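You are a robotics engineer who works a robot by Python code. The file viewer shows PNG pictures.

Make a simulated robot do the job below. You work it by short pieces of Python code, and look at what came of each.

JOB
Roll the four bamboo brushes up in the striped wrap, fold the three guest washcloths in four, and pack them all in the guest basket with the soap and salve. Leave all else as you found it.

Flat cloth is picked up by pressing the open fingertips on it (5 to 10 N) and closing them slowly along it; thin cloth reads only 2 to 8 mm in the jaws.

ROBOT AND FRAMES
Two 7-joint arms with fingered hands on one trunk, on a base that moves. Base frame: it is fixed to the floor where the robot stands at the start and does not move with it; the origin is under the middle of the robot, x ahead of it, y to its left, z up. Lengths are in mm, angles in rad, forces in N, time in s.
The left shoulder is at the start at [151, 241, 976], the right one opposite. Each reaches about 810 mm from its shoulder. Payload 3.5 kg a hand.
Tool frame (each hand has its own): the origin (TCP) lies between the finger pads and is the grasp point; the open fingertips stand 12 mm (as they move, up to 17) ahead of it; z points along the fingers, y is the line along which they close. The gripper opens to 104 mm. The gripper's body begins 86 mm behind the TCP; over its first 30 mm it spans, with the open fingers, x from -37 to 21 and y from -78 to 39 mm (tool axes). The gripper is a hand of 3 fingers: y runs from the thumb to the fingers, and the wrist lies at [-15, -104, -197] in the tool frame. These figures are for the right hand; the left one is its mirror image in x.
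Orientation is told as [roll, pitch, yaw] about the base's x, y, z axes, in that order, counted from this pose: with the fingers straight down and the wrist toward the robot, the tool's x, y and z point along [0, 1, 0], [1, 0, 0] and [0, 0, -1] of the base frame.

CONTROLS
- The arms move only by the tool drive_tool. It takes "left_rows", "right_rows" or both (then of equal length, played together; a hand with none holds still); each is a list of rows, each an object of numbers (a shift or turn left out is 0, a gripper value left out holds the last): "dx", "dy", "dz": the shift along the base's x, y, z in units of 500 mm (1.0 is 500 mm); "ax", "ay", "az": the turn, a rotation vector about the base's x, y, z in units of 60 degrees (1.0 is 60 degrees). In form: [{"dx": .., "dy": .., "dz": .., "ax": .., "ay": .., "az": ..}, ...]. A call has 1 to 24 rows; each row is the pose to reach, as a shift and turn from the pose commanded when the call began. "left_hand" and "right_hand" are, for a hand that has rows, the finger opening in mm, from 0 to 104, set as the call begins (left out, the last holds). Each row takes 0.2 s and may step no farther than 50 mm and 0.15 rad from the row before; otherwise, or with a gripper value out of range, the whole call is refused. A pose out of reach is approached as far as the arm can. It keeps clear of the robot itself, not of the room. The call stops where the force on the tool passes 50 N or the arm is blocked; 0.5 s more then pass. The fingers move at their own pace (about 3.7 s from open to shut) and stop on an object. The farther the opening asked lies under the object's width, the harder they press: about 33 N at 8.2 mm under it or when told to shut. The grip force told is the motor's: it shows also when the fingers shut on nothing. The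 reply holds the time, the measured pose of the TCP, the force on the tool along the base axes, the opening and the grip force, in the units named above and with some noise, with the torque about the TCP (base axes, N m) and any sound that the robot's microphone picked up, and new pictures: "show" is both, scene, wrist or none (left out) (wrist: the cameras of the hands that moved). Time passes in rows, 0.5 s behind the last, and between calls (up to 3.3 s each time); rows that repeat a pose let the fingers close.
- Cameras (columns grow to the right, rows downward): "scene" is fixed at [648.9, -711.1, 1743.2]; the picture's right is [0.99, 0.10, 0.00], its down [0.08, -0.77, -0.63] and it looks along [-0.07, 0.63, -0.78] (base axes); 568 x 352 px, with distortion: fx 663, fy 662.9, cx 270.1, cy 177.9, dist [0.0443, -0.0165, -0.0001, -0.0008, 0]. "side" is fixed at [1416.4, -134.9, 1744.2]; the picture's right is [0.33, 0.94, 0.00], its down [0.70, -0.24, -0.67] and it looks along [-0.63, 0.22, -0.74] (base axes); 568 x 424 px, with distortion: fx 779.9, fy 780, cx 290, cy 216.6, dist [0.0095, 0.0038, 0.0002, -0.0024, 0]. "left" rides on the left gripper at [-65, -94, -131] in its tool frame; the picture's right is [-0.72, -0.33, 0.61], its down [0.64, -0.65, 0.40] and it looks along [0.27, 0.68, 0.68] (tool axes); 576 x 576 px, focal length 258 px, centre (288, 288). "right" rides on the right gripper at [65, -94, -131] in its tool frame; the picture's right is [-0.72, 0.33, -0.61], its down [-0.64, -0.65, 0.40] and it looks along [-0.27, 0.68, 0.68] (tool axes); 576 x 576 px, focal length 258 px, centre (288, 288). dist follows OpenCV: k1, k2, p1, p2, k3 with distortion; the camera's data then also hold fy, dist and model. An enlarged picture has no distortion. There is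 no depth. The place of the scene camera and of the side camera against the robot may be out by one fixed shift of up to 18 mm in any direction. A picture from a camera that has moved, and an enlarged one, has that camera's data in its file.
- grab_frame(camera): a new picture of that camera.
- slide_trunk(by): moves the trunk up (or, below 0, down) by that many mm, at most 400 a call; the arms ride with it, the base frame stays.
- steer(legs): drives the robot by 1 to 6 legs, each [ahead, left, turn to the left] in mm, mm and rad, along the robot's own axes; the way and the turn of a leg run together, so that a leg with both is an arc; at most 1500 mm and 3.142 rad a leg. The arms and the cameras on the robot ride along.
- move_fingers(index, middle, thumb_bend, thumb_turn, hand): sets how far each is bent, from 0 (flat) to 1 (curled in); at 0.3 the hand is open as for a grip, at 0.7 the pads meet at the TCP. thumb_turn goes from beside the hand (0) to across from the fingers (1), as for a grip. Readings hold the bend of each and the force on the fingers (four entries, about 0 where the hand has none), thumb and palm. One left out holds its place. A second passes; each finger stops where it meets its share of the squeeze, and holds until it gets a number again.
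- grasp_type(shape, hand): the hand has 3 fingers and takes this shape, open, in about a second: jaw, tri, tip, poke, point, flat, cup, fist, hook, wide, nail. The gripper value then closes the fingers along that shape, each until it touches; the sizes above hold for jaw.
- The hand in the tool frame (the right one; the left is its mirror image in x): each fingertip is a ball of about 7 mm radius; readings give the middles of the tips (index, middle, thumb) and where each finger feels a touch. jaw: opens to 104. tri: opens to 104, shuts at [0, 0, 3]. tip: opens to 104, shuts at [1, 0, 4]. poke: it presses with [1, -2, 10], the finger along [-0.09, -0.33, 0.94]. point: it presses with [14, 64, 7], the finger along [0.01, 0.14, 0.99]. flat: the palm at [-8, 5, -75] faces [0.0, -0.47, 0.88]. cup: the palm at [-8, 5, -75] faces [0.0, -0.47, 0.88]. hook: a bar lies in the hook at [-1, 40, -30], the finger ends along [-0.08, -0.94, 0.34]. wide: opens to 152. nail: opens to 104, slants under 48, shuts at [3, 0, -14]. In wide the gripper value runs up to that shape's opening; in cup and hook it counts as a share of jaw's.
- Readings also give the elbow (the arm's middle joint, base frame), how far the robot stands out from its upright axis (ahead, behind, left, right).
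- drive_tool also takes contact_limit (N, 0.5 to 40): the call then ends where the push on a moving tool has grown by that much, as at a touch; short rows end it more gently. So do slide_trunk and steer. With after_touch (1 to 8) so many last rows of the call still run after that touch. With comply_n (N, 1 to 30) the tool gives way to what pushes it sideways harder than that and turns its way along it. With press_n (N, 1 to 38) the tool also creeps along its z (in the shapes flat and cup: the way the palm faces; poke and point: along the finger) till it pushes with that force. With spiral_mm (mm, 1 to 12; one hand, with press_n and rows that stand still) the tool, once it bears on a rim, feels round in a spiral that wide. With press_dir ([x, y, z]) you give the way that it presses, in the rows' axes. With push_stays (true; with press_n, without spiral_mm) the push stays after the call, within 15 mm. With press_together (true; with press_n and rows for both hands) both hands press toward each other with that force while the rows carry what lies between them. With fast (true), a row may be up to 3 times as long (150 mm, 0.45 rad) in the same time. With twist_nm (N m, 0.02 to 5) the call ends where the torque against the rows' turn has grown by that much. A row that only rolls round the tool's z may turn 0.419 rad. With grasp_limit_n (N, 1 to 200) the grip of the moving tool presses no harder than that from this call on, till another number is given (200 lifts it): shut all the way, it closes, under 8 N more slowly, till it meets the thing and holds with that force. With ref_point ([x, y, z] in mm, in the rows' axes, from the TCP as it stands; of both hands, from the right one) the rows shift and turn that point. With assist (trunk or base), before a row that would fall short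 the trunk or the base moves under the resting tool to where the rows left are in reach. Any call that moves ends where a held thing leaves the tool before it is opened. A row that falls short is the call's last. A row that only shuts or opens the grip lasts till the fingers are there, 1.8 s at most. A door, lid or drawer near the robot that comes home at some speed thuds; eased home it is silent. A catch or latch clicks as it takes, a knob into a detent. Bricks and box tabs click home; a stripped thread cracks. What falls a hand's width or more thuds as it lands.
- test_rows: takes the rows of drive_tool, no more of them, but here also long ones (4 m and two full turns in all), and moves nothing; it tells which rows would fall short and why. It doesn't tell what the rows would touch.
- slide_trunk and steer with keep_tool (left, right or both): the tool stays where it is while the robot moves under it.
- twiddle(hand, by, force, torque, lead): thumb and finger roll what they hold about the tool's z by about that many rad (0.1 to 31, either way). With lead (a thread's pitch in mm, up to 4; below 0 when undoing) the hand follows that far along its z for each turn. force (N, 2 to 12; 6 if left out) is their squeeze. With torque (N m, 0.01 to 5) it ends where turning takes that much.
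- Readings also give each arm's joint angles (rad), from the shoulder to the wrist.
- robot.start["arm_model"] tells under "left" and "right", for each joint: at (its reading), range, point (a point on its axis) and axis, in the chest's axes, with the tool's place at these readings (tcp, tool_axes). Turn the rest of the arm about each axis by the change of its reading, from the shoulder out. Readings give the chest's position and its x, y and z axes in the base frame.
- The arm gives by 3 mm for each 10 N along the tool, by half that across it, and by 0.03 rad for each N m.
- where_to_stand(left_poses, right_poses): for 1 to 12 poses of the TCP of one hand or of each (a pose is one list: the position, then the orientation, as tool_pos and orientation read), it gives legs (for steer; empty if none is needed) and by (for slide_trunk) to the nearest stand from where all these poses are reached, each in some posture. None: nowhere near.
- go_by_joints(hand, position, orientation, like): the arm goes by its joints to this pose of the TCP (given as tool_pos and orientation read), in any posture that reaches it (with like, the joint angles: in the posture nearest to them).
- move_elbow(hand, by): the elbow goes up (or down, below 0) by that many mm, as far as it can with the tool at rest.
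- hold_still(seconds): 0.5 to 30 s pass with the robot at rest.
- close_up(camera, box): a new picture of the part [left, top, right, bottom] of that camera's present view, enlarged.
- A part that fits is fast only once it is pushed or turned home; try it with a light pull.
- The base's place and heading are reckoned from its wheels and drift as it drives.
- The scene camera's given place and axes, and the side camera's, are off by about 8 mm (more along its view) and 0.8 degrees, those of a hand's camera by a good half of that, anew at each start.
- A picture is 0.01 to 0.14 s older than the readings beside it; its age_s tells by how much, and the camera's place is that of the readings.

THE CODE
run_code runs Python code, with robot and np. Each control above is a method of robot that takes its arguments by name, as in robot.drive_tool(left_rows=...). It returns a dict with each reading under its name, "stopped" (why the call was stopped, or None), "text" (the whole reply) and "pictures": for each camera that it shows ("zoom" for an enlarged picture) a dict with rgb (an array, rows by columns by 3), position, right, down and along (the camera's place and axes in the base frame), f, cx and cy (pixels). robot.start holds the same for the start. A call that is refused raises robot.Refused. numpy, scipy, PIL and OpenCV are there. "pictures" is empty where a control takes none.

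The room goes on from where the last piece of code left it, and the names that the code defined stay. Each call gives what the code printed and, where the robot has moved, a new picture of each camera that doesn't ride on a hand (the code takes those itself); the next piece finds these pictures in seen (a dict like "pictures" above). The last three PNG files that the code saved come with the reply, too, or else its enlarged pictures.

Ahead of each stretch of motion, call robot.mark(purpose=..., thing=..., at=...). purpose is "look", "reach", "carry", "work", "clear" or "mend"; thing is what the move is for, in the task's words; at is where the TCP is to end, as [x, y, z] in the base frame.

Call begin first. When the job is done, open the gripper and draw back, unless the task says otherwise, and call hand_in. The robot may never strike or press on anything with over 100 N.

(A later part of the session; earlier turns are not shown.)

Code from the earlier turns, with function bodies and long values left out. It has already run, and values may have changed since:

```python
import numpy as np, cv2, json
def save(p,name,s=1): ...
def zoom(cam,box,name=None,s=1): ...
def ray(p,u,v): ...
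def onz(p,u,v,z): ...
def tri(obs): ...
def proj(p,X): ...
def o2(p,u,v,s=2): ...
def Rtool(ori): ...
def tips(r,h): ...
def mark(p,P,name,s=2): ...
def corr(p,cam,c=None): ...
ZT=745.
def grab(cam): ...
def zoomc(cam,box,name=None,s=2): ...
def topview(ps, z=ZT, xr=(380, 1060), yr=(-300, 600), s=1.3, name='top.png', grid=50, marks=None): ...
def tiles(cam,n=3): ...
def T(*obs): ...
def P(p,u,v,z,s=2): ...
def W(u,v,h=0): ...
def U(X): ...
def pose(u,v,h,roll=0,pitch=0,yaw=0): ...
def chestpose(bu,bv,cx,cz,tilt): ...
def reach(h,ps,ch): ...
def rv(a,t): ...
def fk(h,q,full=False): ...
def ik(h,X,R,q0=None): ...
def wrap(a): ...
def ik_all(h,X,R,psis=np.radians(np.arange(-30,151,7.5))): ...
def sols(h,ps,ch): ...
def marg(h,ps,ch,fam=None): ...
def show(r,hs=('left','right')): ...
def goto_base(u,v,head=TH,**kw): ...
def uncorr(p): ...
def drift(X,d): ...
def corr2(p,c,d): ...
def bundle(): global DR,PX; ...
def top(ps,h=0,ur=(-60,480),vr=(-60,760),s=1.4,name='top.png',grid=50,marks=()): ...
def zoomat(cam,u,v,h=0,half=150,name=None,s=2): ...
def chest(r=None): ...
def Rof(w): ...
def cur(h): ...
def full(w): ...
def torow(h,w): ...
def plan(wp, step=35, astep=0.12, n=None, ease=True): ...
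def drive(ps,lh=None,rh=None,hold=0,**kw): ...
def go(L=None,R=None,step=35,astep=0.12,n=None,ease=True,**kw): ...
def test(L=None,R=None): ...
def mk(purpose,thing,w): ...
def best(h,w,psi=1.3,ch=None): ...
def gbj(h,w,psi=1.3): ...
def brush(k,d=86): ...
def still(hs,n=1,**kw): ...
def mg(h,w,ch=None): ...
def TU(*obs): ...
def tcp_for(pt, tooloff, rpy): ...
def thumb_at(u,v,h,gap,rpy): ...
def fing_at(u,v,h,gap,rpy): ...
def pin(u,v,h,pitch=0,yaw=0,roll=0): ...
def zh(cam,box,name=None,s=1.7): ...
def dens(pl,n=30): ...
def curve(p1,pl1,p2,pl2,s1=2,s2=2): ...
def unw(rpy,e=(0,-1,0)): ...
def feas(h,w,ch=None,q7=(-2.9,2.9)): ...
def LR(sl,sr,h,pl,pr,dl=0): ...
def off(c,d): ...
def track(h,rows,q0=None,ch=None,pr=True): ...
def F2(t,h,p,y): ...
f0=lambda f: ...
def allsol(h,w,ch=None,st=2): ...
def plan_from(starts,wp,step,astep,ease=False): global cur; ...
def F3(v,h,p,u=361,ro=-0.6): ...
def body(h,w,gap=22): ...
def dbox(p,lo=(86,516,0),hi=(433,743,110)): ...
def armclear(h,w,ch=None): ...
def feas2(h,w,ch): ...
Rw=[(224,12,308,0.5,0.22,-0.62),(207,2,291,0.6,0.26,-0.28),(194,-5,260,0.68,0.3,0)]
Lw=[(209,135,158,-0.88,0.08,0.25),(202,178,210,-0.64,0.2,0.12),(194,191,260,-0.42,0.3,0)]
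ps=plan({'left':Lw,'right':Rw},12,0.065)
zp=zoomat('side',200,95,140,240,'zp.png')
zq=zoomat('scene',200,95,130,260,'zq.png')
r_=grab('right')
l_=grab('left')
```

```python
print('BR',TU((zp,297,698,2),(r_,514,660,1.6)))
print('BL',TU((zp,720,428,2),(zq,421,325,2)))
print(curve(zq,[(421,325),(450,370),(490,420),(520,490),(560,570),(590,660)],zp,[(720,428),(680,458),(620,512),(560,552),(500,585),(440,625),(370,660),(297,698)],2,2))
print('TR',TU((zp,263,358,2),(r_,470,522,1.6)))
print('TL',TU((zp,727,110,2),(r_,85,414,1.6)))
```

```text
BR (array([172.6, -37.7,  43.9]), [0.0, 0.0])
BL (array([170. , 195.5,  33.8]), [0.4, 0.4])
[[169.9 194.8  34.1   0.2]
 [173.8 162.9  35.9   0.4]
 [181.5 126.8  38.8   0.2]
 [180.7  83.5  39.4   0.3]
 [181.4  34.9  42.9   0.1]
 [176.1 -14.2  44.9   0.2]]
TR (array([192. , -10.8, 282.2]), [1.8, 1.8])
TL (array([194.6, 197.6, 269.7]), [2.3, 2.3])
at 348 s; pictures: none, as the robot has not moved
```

```python
Rw=[(198,-4,236,0.68,0.3,0),(203,-4,216,0.68,0.28,0),(229,-4,195,0.68,0.22,0),(270,-4,157,0.68,0.1,0),(307,-4,112,0.68,0,0)]
Lw=[(200,193,244,-0.42,0.3,0),(205,193,226,-0.42,0.28,0),(231,193,205,-0.42,0.22,0),(272,193,167,-0.42,0.1,0),(309,193,122,-0.42,0,0)]
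ps=plan({'left':Lw,'right':Rw},[9,9,14,18,18],0.08); print(len(ps['left']))
mk('mend','teal guest washcloth (lay the lower half)',Rw[-1])
r=drive(ps)
zp=zoomat('side',230,90,20,230,'zp.png')
zq=zoomat('scene',230,90,20,230,'zq.png')
r_=grab('right'); save(r_,'r.png',1.6)
```

```text
16
t 351.9 stopped: None 
  left uvh [309.1 193.1 122. ] rpy [-0.42 -0.   -0.  ] F [-1.8  1.7  0.7] gap 0.0 grip 19.7 q [ 1.44  0.52 -1.51  1.88  0.65 -1.09  1.65] elb [117. 553. 308.]
  right uvh [306.3  -3.  112. ] rpy [ 0.68  0.   -0.  ] F [-0.5  0.2 -1.4] gap 0.0 grip 20.3 q [ 1.74  1.08 -2.02  1.9   0.94 -0.27  1.48] elb [  15. -308.  378.]
   ["left joints allow a turn about the tool's z of: [0.873, -2.269]", "right joints allow a turn about the tool's z of: [2.967, -6.283]"]
at 352 s; pictures: scene, side, zp.png, zq.png, r.png
```

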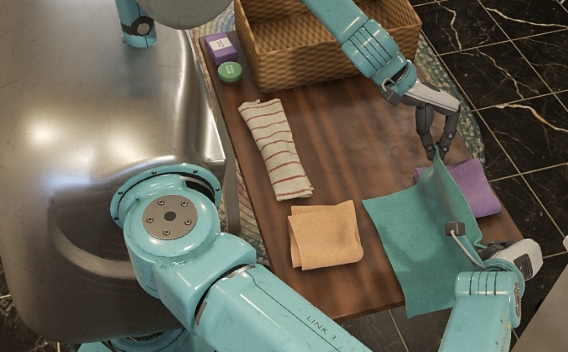

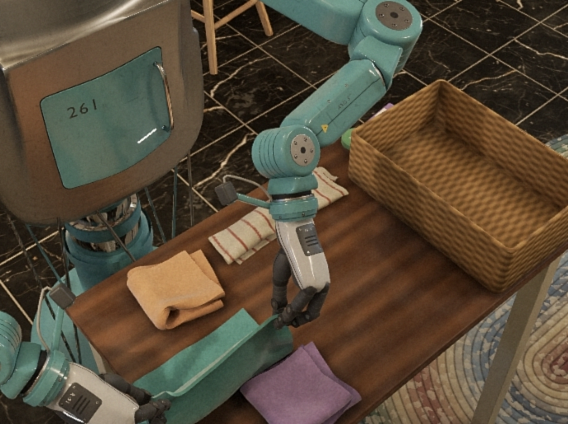

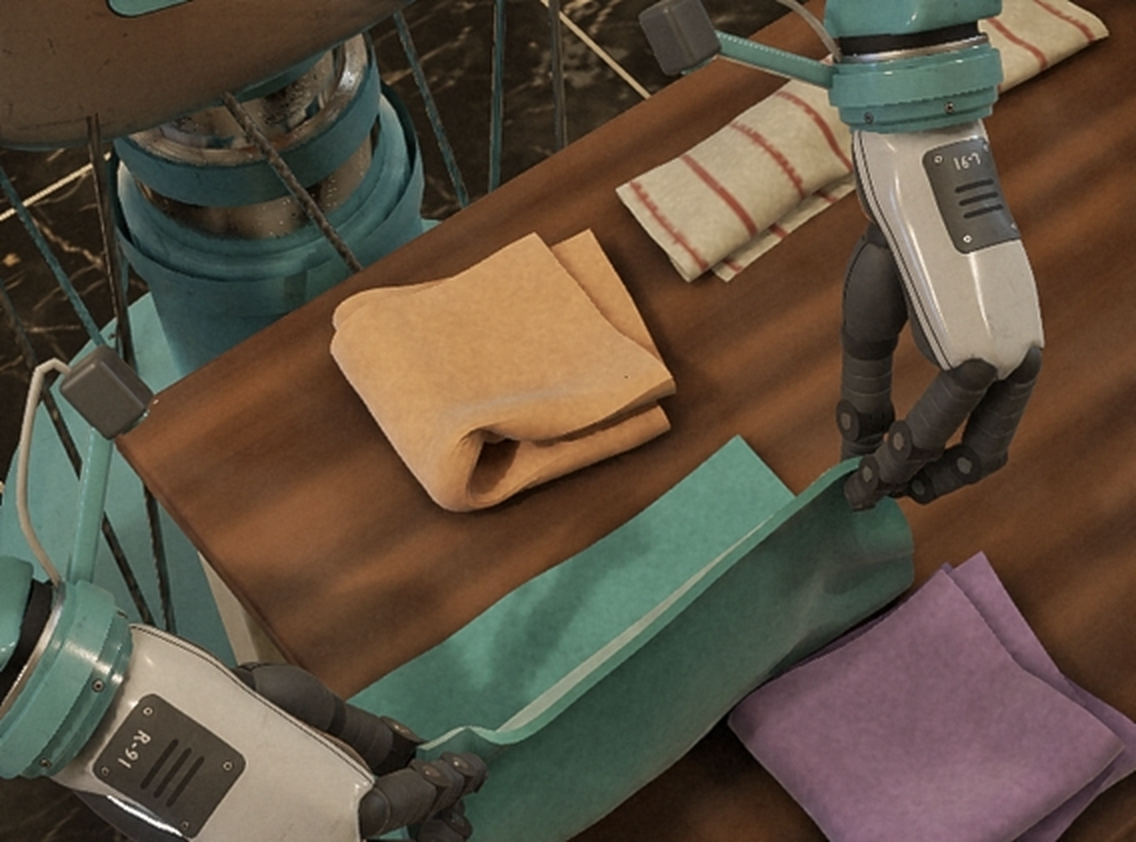

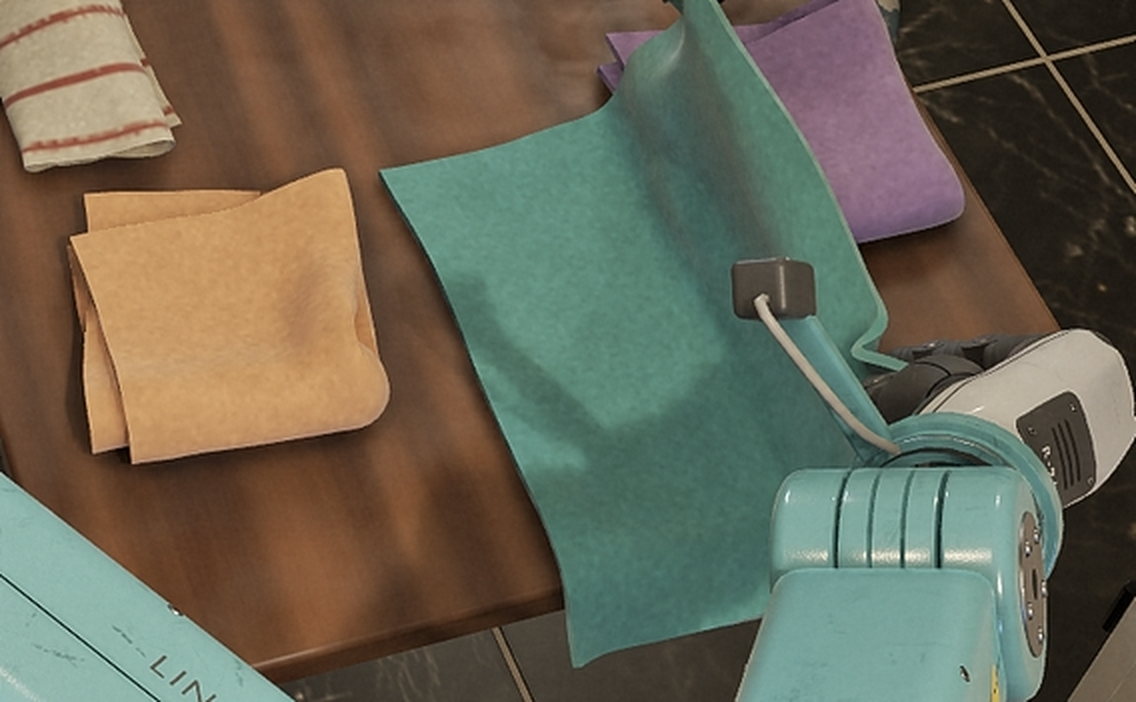

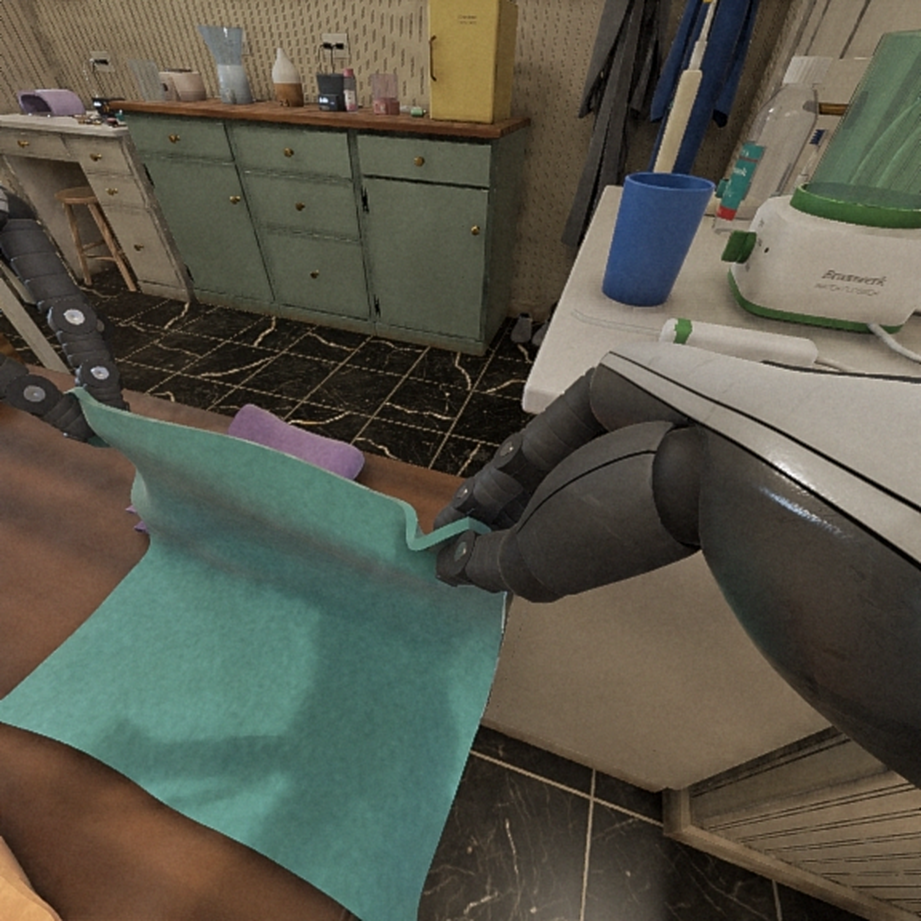

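```python
print(TU((zq,380,170,2),(zp,738,436,2)))
for px in [(380,170),(420,240),(455,315),(490,400),(530,490),(560,575),(575,667)]:
    print(px,U(P(zq,*px,ZT+4,2)).round(1))
Lw=[(287,195,114,-0.42,-0.12,0),(256,197,88,-0.42,-0.3,0),(226,198,56,-0.42,-0.48,0),(203,198,33,-0.42,-0.6,0)]
Rw=[(287,-3,104,0.7,-0.12,0.05),(256,-2,79,0.72,-0.32,0.1),(226,-1,48,0.74,-0.52,0.15),(205,-1,28,0.75,-0.65,0.2)]
ps=plan({'left':Lw,'right':Rw},18,0.09); print(len(ps['left']),[round(np.linalg.norm(a[:3]-b[:3])) for a,b in zip(ps['left'],ps['right'])])
_=track('right',ps['right'])
```

```text
(array([191.7, 207.3,   6.5]), [0.2, 0.2])
(380, 170) [192.5 209.2   4. ]
(420, 240) [196.1 169.8   4. ]
(455, 315) [196.6 130.1   4. ]
(490, 400) [195.4  87.5   4. ]
(530, 490) [195.2  44.2   4. ]
(560, 575) [192.2   5.8   4. ]
(575, 667) [182.7 -32.1   4. ]
9 [197, 198, 199, 199, 199, 199, 199, 199, 199]
(105, np.float64(0.53), np.float64(0.25), array([ 1.72,  1.11, -2.04,  1.93,  0.69, -0.21,  1.65]))
(98, np.float64(0.56), np.float64(0.32), array([ 1.41,  1.18, -1.72,  1.96,  0.69, -0.22,  1.48]))
(90, np.float64(0.53), np.float64(0.42), array([ 0.99,  1.2 , -1.3 ,  1.98,  0.68, -0.21,  1.3 ]))
(82, np.float64(0.53), np.float64(0.41), array([ 0.57,  1.15, -0.9 ,  1.99,  0.79, -0.17,  0.99]))
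(82, np.float64(0.54), np.float64(0.18), array([ 0.43,  1.13, -0.83,  1.97,  0.61, -0.05,  1.04]))
(82, np.float64(0.58), np.float64(0.16), array([ 0.32,  1.11, -0.79,  1.93,  0.66,  0.09,  0.88]))
(82, np.float64(0.63), np.float64(0.13), array([ 0.25,  1.07, -0.76,  1.88,  0.53,  0.21,  0.92]))
(82, np.float64(0.68), np.float64(0.11), array([ 0.2 ,  1.04, -0.74,  1.83,  0.44,  0.32,  0.93]))
(82, np.float64(0.73), np.float64(0.09), array([ 0.17,  1.02, -0.73,  1.78,  0.37,  0.4 ,  0.93]))
at 352 s; pictures: none, as the robot has not moved
```

```python
Lw=[(289,195,114,-0.42,-0.12,0),(259,197,88,-0.42,-0.3,0),(230,199,56,-0.42,-0.48,0),(207,199,31,-0.42,-0.6,0)]
Rw=[(290,-3,104,0.7,-0.12,0.05),(261,-2,79,0.72,-0.32,0.1),(233,0,48,0.74,-0.52,0.15),(212,0,28,0.75,-0.65,0.2)]
mk('work','teal guest washcloth (first fold)',Rw[-1])
r=go(L=Lw,R=Rw,step=16,astep=0.08)
r=still(['left','right'],4,left_hand=26,right_hand=26)
zp=zoomat('side',230,90,20,200,'zp.png')
zq=zoomat('scene',230,90,20,230,'zq.png')
zl=zh('left',[210,250,410,450],'zl.png')
```

```text
t 354.4 stopped: None 
  left uvh [206.7 199.   30.9] rpy [-0.42 -0.6   0.  ] F [-1.   2.7 -0.7] gap 0.0 grip 20.5 q [ 0.95  0.55 -1.82  2.05 -0.71 -1.31  2.06] elb [ 39. 562. 192.]
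  right uvh [212.2  -0.4  28.1] rpy [ 0.75 -0.65  0.2 ] F [ 0.2 -0.1 -0.7] gap 0.0 grip 20.8 q [ 0.04  0.87 -0.47  1.77 -0.2   0.38  1.41] elb [-155. -275.  188.]
   ["left joints allow a turn about the tool's z of: [5.76, -1.92]", "right joints allow a turn about the tool's z of: [3.142, -4.887]"]
t 356.0 stopped: None 
  left uvh [206.8 199.3  31.2] rpy [-0.42 -0.6   0.  ] F [-0.8  3.7 -0.5] gap 26.6 grip 0.0 q [ 0.95  0.55 -1.82  2.05 -0.71 -1.31  2.06] elb [ 39. 562. 192.]
  right uvh [212.1  -0.5  28.1] rpy [ 0.75 -0.65  0.2 ] F [ 0.3 -0.9 -1.2] gap 26.9 grip 0.1 q [ 0.04  0.88 -0.47  1.77 -0.2   0.38  1.41] elb [-155. -275.  188.]
at 356 s; pictures: scene, side, zp.png, zq.png, zl.png
```

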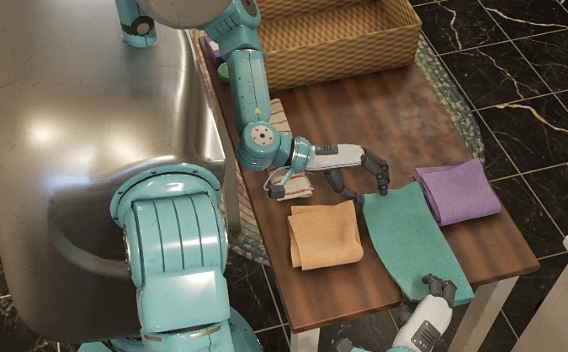

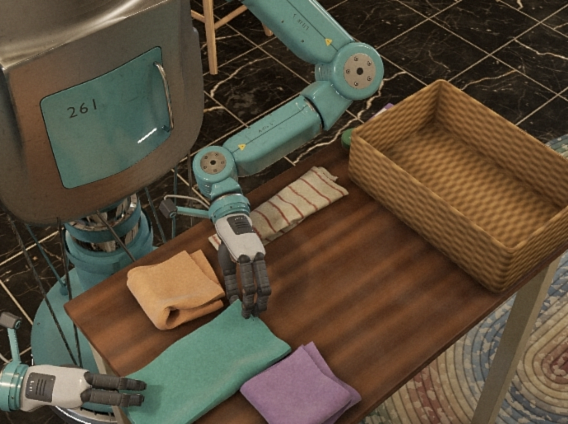

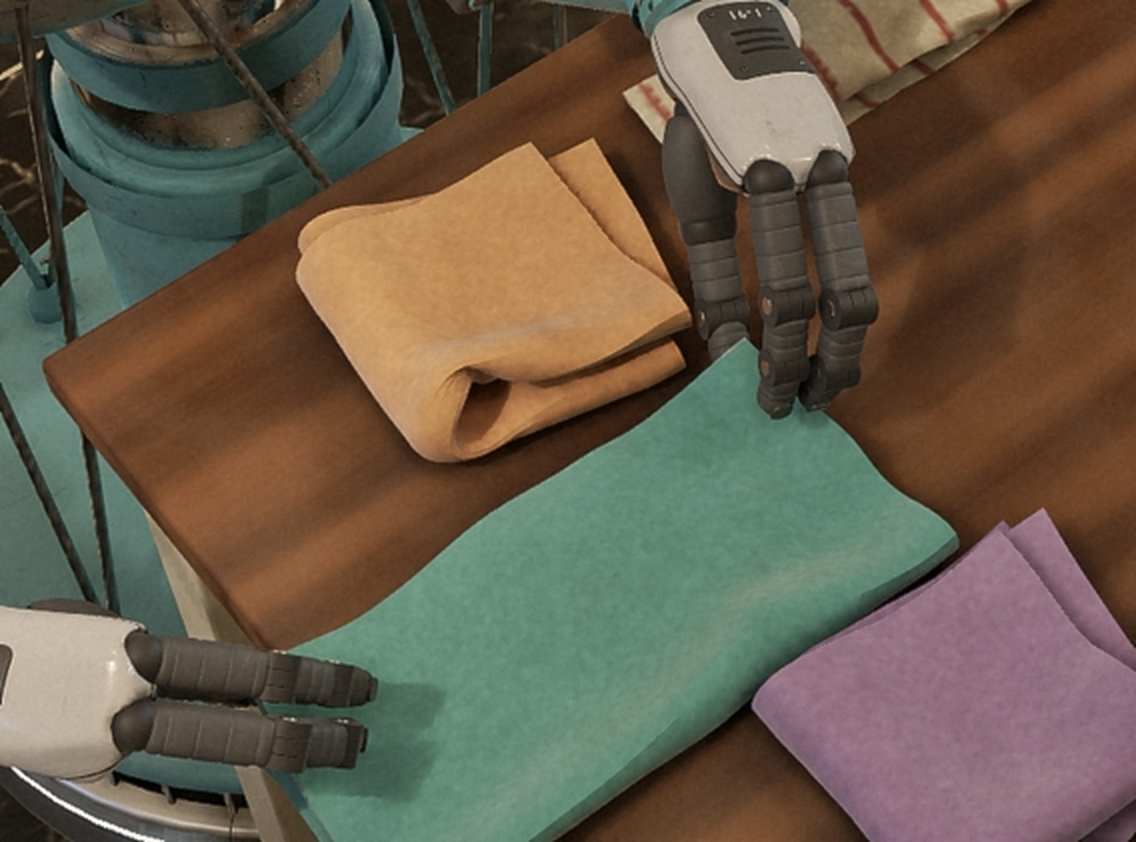

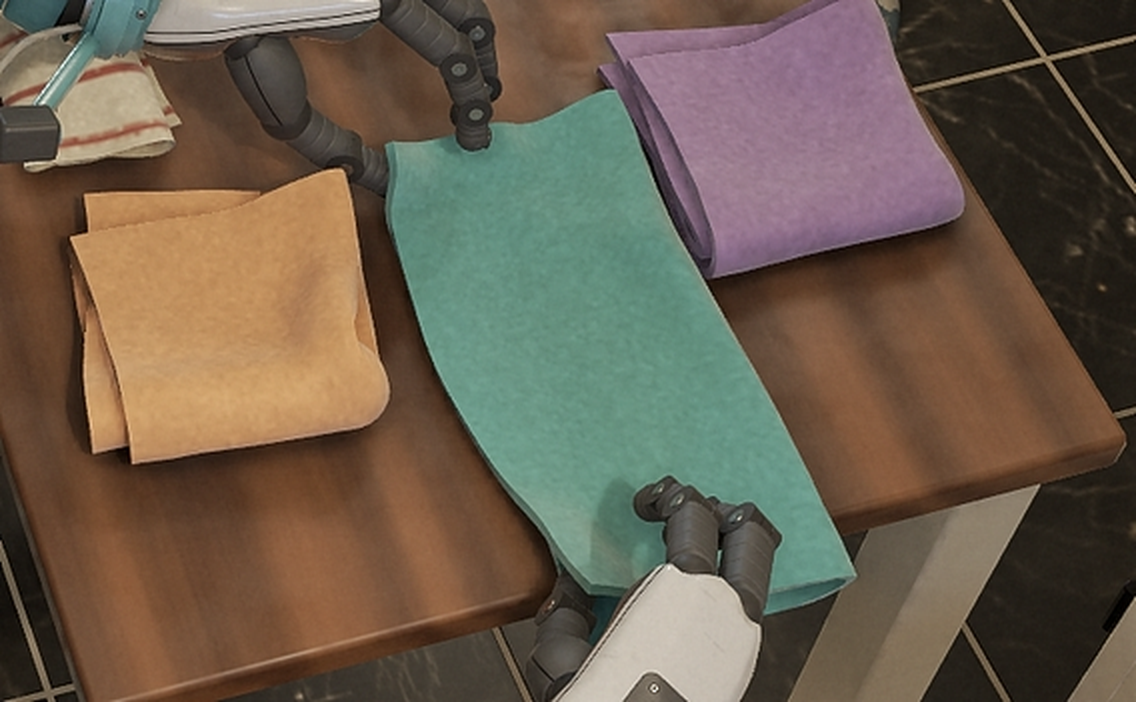

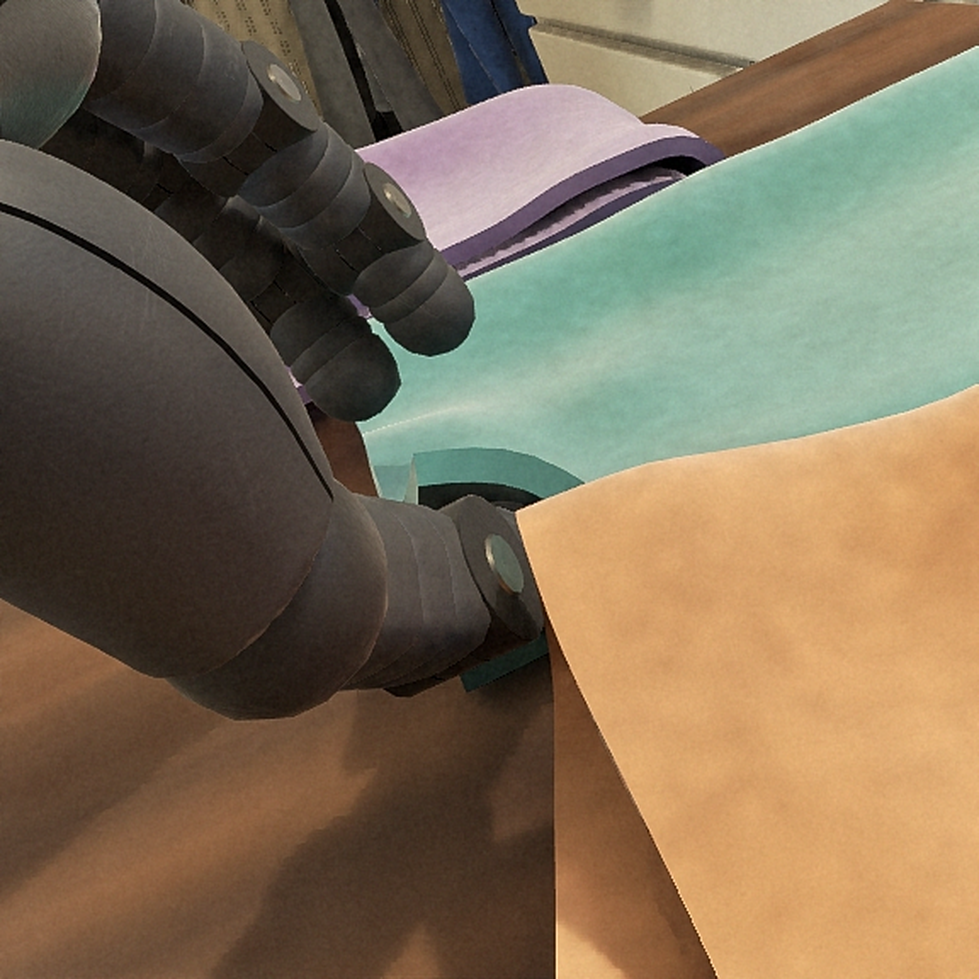

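```python
mk('clear','teal guest washcloth (first fold)',(194,-42,30))
r=go(L=[(203,226,31,-0.42,-0.6,0),(202,243,37,-0.42,-0.58,0)],R=[(201,-22,28,0.75,-0.65,0.2),(194,-44,30,0.72,-0.66,0.25)],step=12)
zq=zoomat('scene',230,90,20,230,'zq.png')
zp=zoomat('side',230,90,20,230,'zp.png')
```

```text
t 357.5 stopped: None 
  left uvh [202.2 242.9  36.9] rpy [-0.42 -0.58  0.  ] F [-0.8  3.7 -1. ] gap 26.6 grip 0.0 q [ 0.96  0.71 -1.83  2.14 -0.73 -1.26  2.09] elb [ 24. 603. 212.]
  right uvh [194.  -44.1  30.2] rpy [ 0.73 -0.66  0.25] F [-0.4 -0.1 -1.6] gap 26.9 grip 0.1 q [-0.06  0.95 -0.36  1.72 -0.21  0.54  1.44] elb [-169. -291.  208.]
   ["left joints allow a turn about the tool's z of: [2.443, -1.92]", "right joints allow a turn about the tool's z of: [3.316, -6.283]"]
at 357 s; pictures: scene, side, zq.png, zp.png
```

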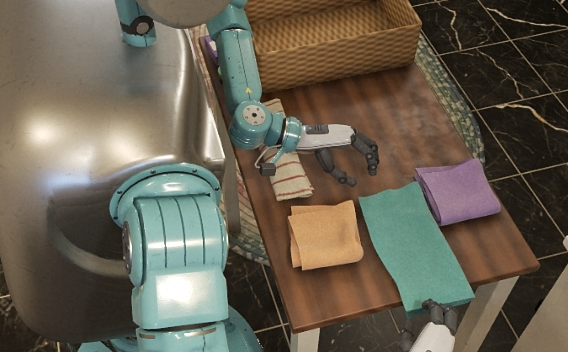

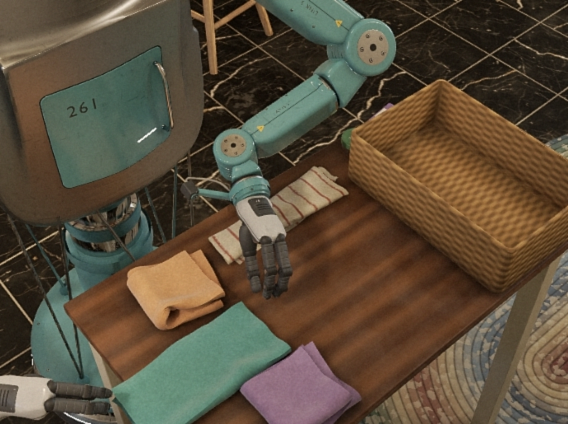

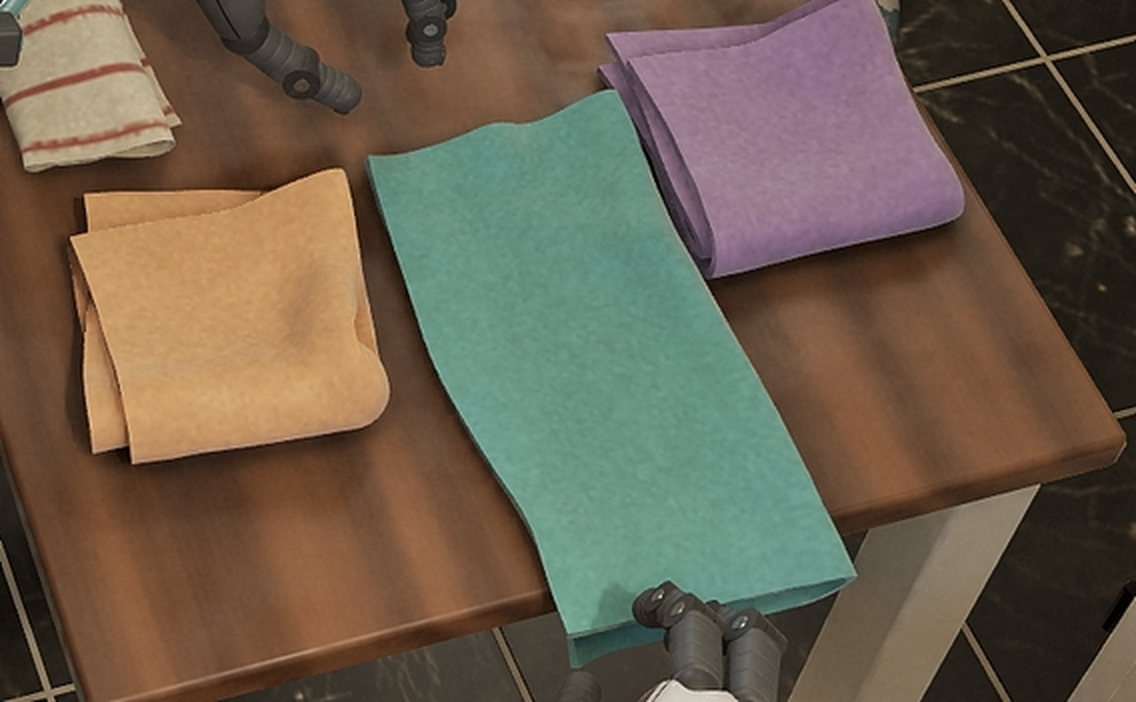

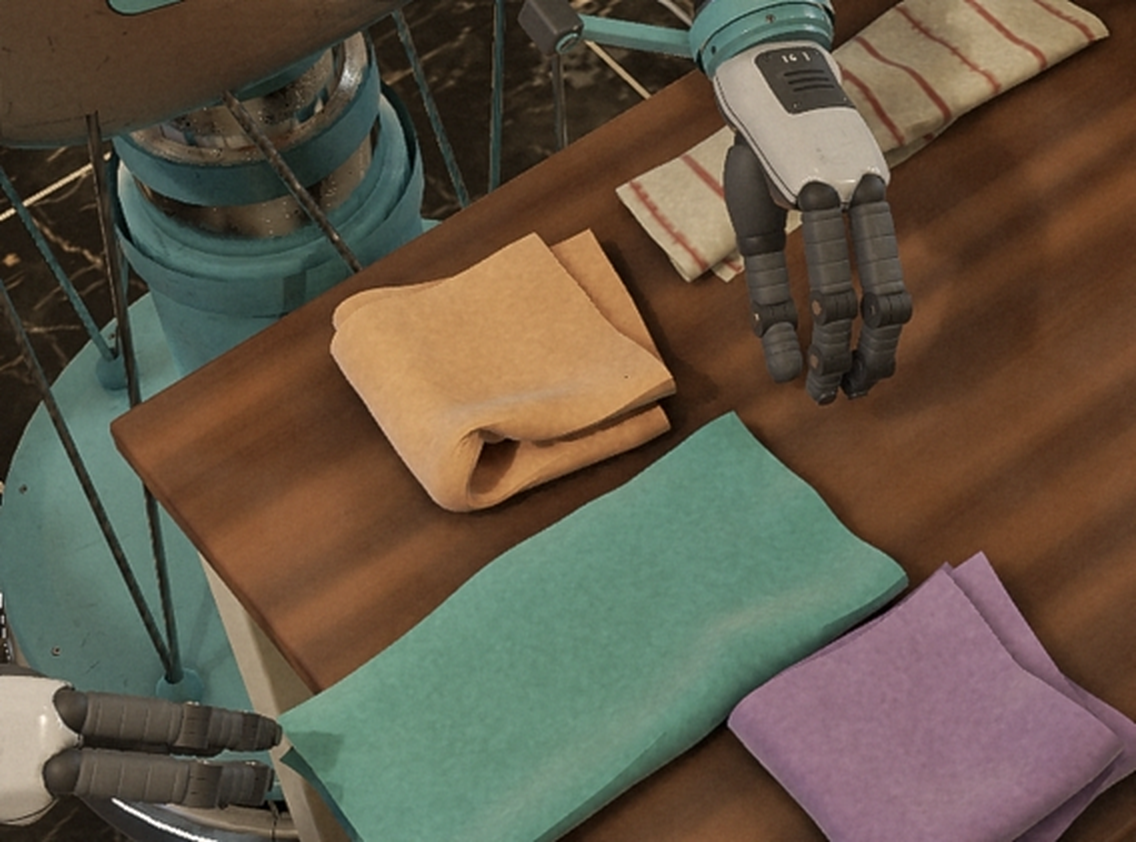

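```python
print('L near',TU((zq,368,156,2),(zp,733,411,2)),'L far',TU((zq,612,90,2),(zp,906,580,2)),'R near',TU((zq,569,636,2),(zp,279,717,2)))
o=(-0.35,-0.85,1.57)
pre=thumb_at(245,-72,-20,66,o)
Lw=[(208,290,85,-0.4,-0.42,-0.15),(235,335,125,-0.3,-0.3,-0.35)]
Rw=[(207,-72,34,0.3,-0.85,0.85),pre]
mk('reach','teal guest washcloth (end for the second fold)',pre)
r=go(L=Lw,R=Rw,step=30,astep=0.12,lh=70,rh=66)
zq=zoomat('scene',245,10,10,120,'zq.png')
r_=grab('right'); save(r_,'r.png',1.6)
```

```text
L near (array([185.8, 209.5,  16.5]), [0.2, 0.2]) L far (array([300. , 212.3,  17. ]), [1.3, 1.3]) R near (array([183.2, -21.2,  10.4]), [1.0, 1.0])
t 360.4 stopped: None 
  left uvh [234.4 334.3 125.4] rpy [-0.3  -0.3  -0.35] F [-1.2  2.6 -0.2] gap 69.8 grip 0.1 q [ 1.65  1.15 -1.95  2.3   0.22 -0.58  1.6 ] elb [  1. 692. 367.]
  right uvh [243.9 -46.1  12.8] rpy [-0.35 -0.85  1.57] F [-0.4 -0.9 -1.2] gap 66.2 grip 0.1 q [ 0.47  0.76 -0.53  1.16 -0.61  1.24  0.96] elb [ -63. -250.  181.]
   ["left joints allow a turn about the tool's z of: [5.585, -2.094]", "right joints allow a turn about the tool's z of: [4.363, -3.84]"]
at 360 s; pictures: scene, side, zq.png, r.png
```

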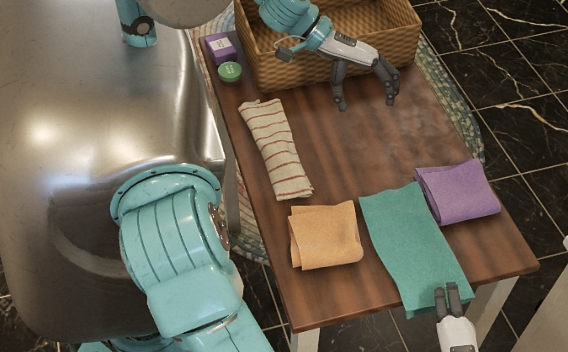

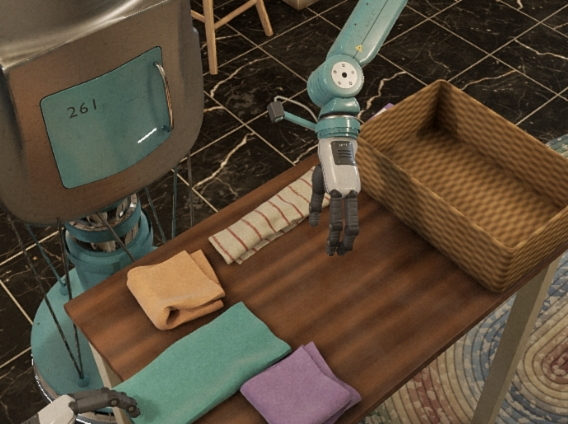

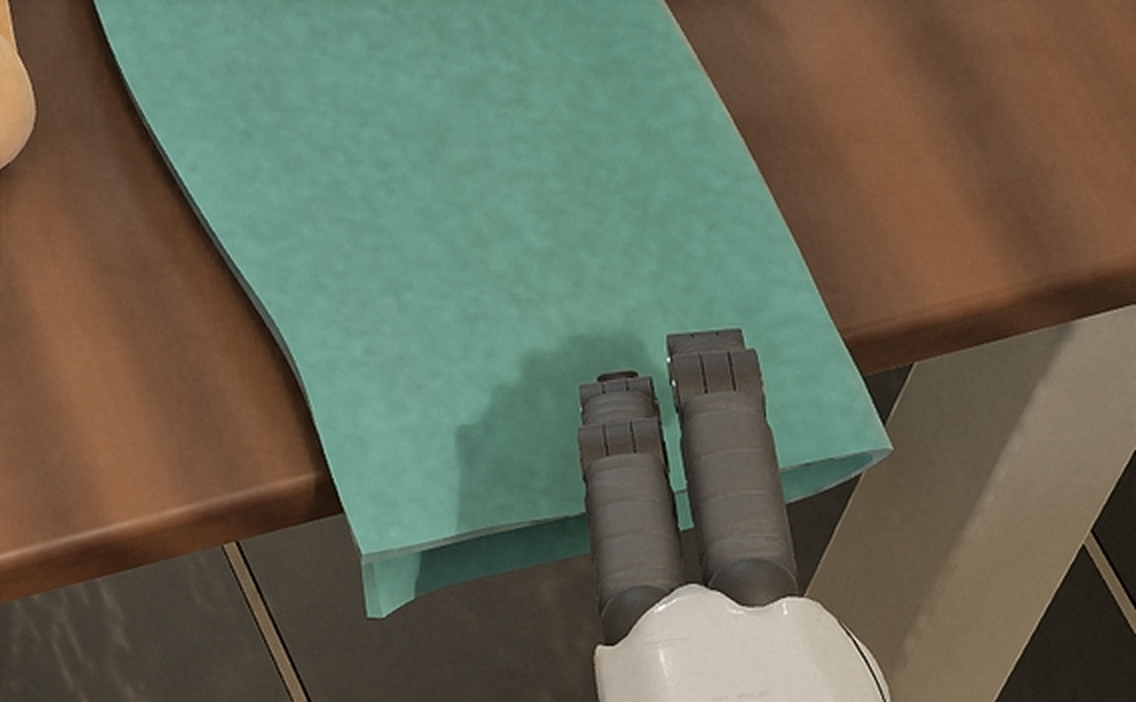

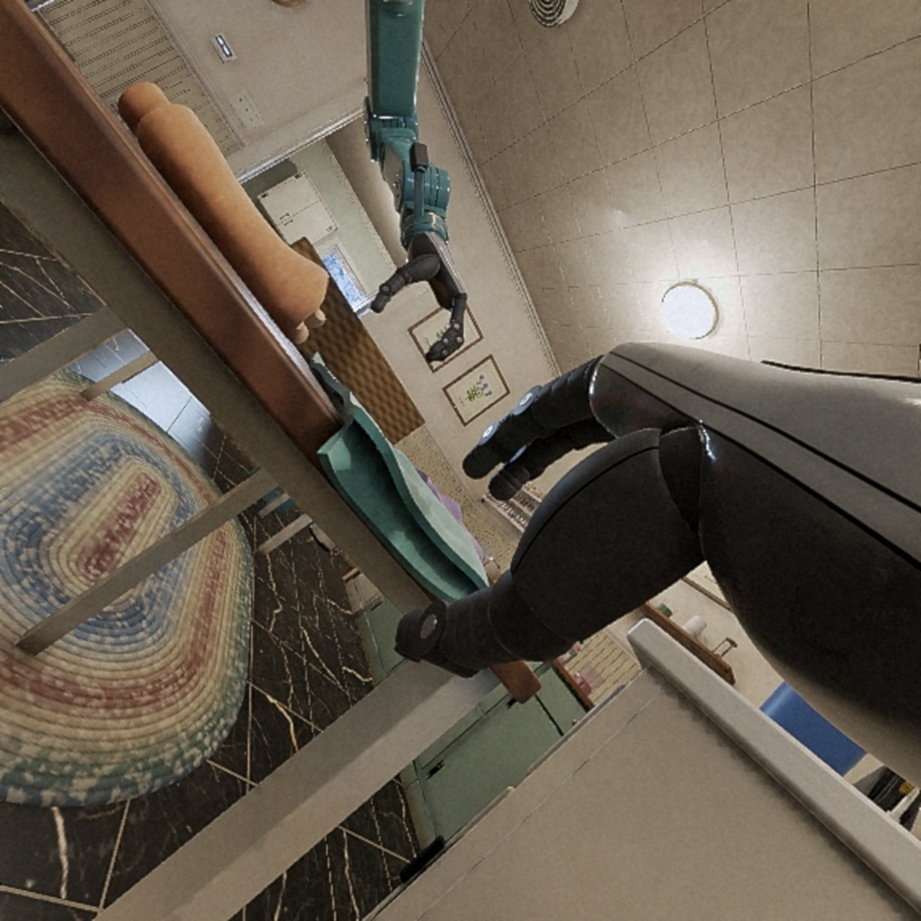

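```python
PS={'scT':('right',thumb_at(243,-10,-18,50,(-0.6,-0.8,1.57))),'scT2':('right',thumb_at(243,-10,-18,50,(-0.75,-0.7,1.57))),'scO':('right',thumb_at(105,-10,-18,50,(-0.3,-0.8,1.57))),
    'p1':('right',(318,600,28,0.15,-0.35,0.1)),'p1a':('right',(385,600,115,0.15,-0.35,0.1)),'p2':('right',(190,600,28,0.15,-0.05,0.1)),'p2a':('right',(260,600,115,0.15,-0.2,0.1)),'p3':('right',(245,600,55,0.15,-0.3,0.1)),
    'rollL':('left',(87,376,14,0,0.2,0)),'rollLp':('left',(290,700,35,0,0.3,-1.57))}
for dz in (0,-50,-100):
  for bv in (300,340,370,400,430):
    ch=chestpose(-234,bv,65,1143+dz,.185)
    print(dz,bv,{k:feas2(h,w,ch) for k,(h,w) in PS.items()})
```

```text
0 300 {'scT': 0.91, 'scT2': 1.1, 'scO': 0.84, 'p1': -1, 'p1a': -1, 'p2': -1, 'p2a': -1, 'p3': -1, 'rollL': 0.18, 'rollLp': 0.83}
0 340 {'scT': 0.77, 'scT2': 0.97, 'scO': 0.7, 'p1': -1, 'p1a': -1, 'p2': -1, 'p2a': -1, 'p3': -1, 'rollL': 0.28, 'rollLp': 0.85}
0 370 {'scT': 0.64, 'scT2': 0.86, 'scO': 0.59, 'p1': -1, 'p1a': -1, 'p2': 0.03, 'p2a': 0.04, 'p3': 0.04, 'rollL': 0.36, 'rollLp': 0.84}
0 400 {'scT': 0.49, 'scT2': 0.74, 'scO': 0.46, 'p1': 0.09, 'p1a': 0.06, 'p2': 0.14, 'p2a': 0.15, 'p3': 0.16, 'rollL': 0.44, 'rollLp': 0.84}
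0 430 {'scT': -1, 'scT2': 0.6, 'scO': 0.32, 'p1': 0.21, 'p1a': 0.19, 'p2': 0.25, 'p2a': 0.26, 'p3': 0.26, 'rollL': 0.39, 'rollLp': 0.86}
-50 300 {'scT': 1.01, 'scT2': 0.95, 'scO': 0.85, 'p1': -1, 'p1a': -1, 'p2': -1, 'p2a': -1, 'p3': -1, 'rollL': 0.08, 'rollLp': 0.77}
-50 340 {'scT': 0.87, 'scT2': 1.06, 'scO': 0.75, 'p1': -1, 'p1a': -1, 'p2': -1, 'p2a': -1, 'p3': -1, 'rollL': 0.18, 'rollLp': 0.78}
-50 370 {'scT': 0.76, 'scT2': 0.96, 'scO': 0.65, 'p1': 0.0, 'p1a': -1, 'p2': 0.03, 'p2a': 0.04, 'p3': 0.05, 'rollL': 0.26, 'rollLp': 0.79}
-50 400 {'scT': 0.64, 'scT2': 0.85, 'scO': 0.53, 'p1': 0.13, 'p1a': 0.09, 'p2': 0.14, 'p2a': 0.15, 'p3': 0.16, 'rollL': 0.35, 'rollLp': 0.79}
-50 430 {'scT': 0.49, 'scT2': 0.73, 'scO': 0.41, 'p1': 0.24, 'p1a': 0.21, 'p2': 0.24, 'p2a': 0.25, 'p3': 0.26, 'rollL': 0.36, 'rollLp': 0.8}
-100 300 {'scT': 0.94, 'scT2': 0.8, 'scO': 0.7, 'p1': -1, 'p1a': -1, 'p2': -1, 'p2a': -1, 'p3': -1, 'rollL': 0.01, 'rollLp': 0.7}
-100 340 {'scT': 0.94, 'scT2': 0.91, 'scO': 0.71, 'p1': -1, 'p1a': -1, 'p2': -1, 'p2a': -1, 'p3': -1, 'rollL': 0.11, 'rollLp': 0.71}
-100 370 {'scT': 0.84, 'scT2': 1.01, 'scO': 0.66, 'p1': 0.03, 'p1a': -1, 'p2': 0.03, 'p2a': 0.04, 'p3': 0.05, 'rollL': 0.2, 'rollLp': 0.73}
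-100 400 {'scT': 0.72, 'scT2': 0.92, 'scO': 0.57, 'p1': 0.15, 'p1a': 0.1, 'p2': 0.13, 'p2a': 0.15, 'p3': 0.15, 'rollL': 0.3, 'rollLp': 0.75}
-100 430 {'scT': 0.6, 'scT2': 0.81, 'scO': 0.45, 'p1': 0.26, 'p1a': 0.22, 'p2': 0.23, 'p2a': 0.25, 'p3': 0.25, 'rollL': 0.36, 'rollLp': 0.77}
at 360 s; pictures: none, as the robot has not moved
```

```python
uc=245; ro=-0.35
gs=np.maximum(66-5.6*np.arange(1,14),0)
tv=[-58,-40,-22,-12,-10,-10,-10,-10,-10,-9,-9,-9,-9]; th=[-20,-20,-20,-18,-13,-8,-3,2,6,9,11,12,12]
sc=[thumb_at(uc,v,h,g,o) for v,h,g in zip(tv,th,gs)]
for w,g in zip(sc,gs): print(np.round(w[:3]),round(g),U(W(*w[:3])+Rof(w)@np.array([0,g/2+7.3,4])).round())
wp=[F3(v,h,p,uc,ro) for v,h,p in [(-50,28,-0.85),(-106,48,-0.8),(-92,76,-0.68),(-60,95,-0.46),(-22,99,-0.16)]]
wp2=[F3(v,h,p,uc,ro) for v,h,p in [(12,84,0.2),(45,58,0.48),(74,34,0.6)]]
t=track('right',sc[::3]); p1=plan_from({'right':sc[-1]},{'right':wp+wp2},22,0.12); print(); _=track('right',p1['right'],q0=t[-1][3])
```

```text
[244. -35.  10.] 60 [245.  -7.  36.]
[244. -19.   8.] 55 [245.   7.  32.]
[244.  -2.   6.] 49 [245.  21.  28.]
[244.   6.   6.] 44 [245.  28.  25.]
[244.   6.   9.] 38 [245.  26.  26.]
[244.   4.  12.] 32 [245.  22.  27.]
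[244.   2.  15.] 27 [245.  19.  28.]
[244.   0.  18.] 21 [245.  15.  29.]
[244.  -1.  20.] 16 [245.  11.  28.]
[244.  -2.  20.] 10 [245.   9.  27.]
[244.  -4.  20.] 4 [245.   5.  25.]
[244.  -6.  20.] 0 [245.   2.  23.]
[244.  -6.  20.] 0 [245.   2.  23.]
(60, np.float64(0.78), np.float64(0.03), array([ 0.45,  0.74, -0.51,  1.17, -0.65,  1.22,  0.97]))
(60, np.float64(0.9), np.float64(0.12), array([ 0.45,  0.71, -0.58,  1.25, -0.64,  1.11,  0.97]))
(60, np.float64(0.9), np.float64(0.03), array([ 0.45,  0.73, -0.56,  1.28, -0.65,  1.1 ,  0.99]))
(60, np.float64(0.9), np.float64(0.02), array([ 0.44,  0.74, -0.55,  1.3 , -0.65,  1.11,  1.01]))
(60, np.float64(0.89), np.float64(0.01), array([ 0.44,  0.74, -0.54,  1.29, -0.65,  1.12,  1.01]))

(60, np.float64(0.83), np.float64(0.05), array([ 0.43,  0.76, -0.5 ,  1.26, -0.65,  1.17,  1.02]))
(60, np.float64(0.78), np.float64(0.06), array([ 0.43,  0.78, -0.46,  1.23, -0.65,  1.23,  1.02]))
(60, np.float64(0.71), np.float64(0.06), array([ 0.44,  0.8 , -0.42,  1.19, -0.65,  1.29,  1.03]))
(60, np.float64(0.65), np.float64(0.06), array([ 0.45,  0.82, -0.39,  1.15, -0.66,  1.35,  1.05]))
(60, np.float64(0.65), np.float64(0.03), array([ 0.44,  0.85, -0.36,  1.18, -0.69,  1.35,  1.08]))
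(60, np.float64(0.75), np.float64(0.18), array([ 0.4 ,  0.9 , -0.31,  1.36, -0.76,  1.25,  1.19]))
(60, np.float64(0.85), np.float64(0.17), array([ 0.38,  0.94, -0.28,  1.53, -0.89,  1.15,  1.33]))
(60, np.float64(0.82), np.float64(0.17), array([ 0.4 ,  0.96, -0.29,  1.69, -1.06,  1.07,  1.5 ]))
(60, np.float64(0.71), np.float64(0.18), array([ 0.45,  0.97, -0.34,  1.8 , -1.24,  1.03,  1.68]))
(60, np.float64(0.62), np.float64(0.19), array([ 0.52,  0.96, -0.42,  1.89, -1.43,  1.03,  1.86]))
(60, np.float64(0.55), np.float64(0.18), array([ 0.62,  0.94, -0.51,  1.96, -1.62,  1.08,  2.03]))
(60, np.float64(0.5), np.float64(0.16), array([ 0.71,  0.9 , -0.61,  2.01, -1.78,  1.15,  2.16]))
(60, np.float64(0.48), np.float64(0.15), array([ 0.79,  0.85, -0.7 ,  2.04, -1.93,  1.24,  2.27]))
(60, np.float64(0.47), np.float64(0.13), array([ 0.87,  0.77, -0.8 ,  2.04, -2.06,  1.34,  2.36]))
(60, np.float64(0.49), np.float64(0.13), array([ 0.93,  0.68, -0.9 ,  2.02, -2.19,  1.45,  2.43]))
(60, np.float64(0.46), np.float64(0.11), array([ 0.97,  0.58, -1.  ,  1.98, -2.31,  1.55,  2.48]))
(60, np.float64(0.4), np.float64(0.09), array([ 0.99,  0.49, -1.07,  1.92, -2.39,  1.61,  2.51]))
(60, np.float64(0.37), np.float64(0.08), array([ 1.  ,  0.4 , -1.13,  1.84, -2.46,  1.63,  2.53]))
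at 360 s; pictures: none, as the robot has not moved
```

```python
mk('reach','teal guest washcloth (end for the second fold)',sc[-1])
r=drive({'right':sc},rh=0,grasp_limit_n=15)
print(r['right_fingertips'])
zp=zoomat('side',245,10,15,110,'zp.png')
zr=zh('right',[190,230,390,430],'zr.png')
```

```text
t 363.5 stopped: None 
  right uvh [243.9  -6.2  19.3] rpy [-0.35 -0.85  1.57] F [-0.2  0.2 -1.2] gap 0.0 grip 14.7 q [ 0.44  0.74 -0.56  1.28 -0.63  1.12  0.99] elb [ -66. -245.  174.]
   ["right joints allow a turn about the tool's z of: [4.189, -3.84]"]
[[9.2, 1.4, 4.1], [-10.4, 5.1, 4.2], [0.7, -14.1, 3.2]]
at 364 s; pictures: scene, side, zp.png, zr.png
```

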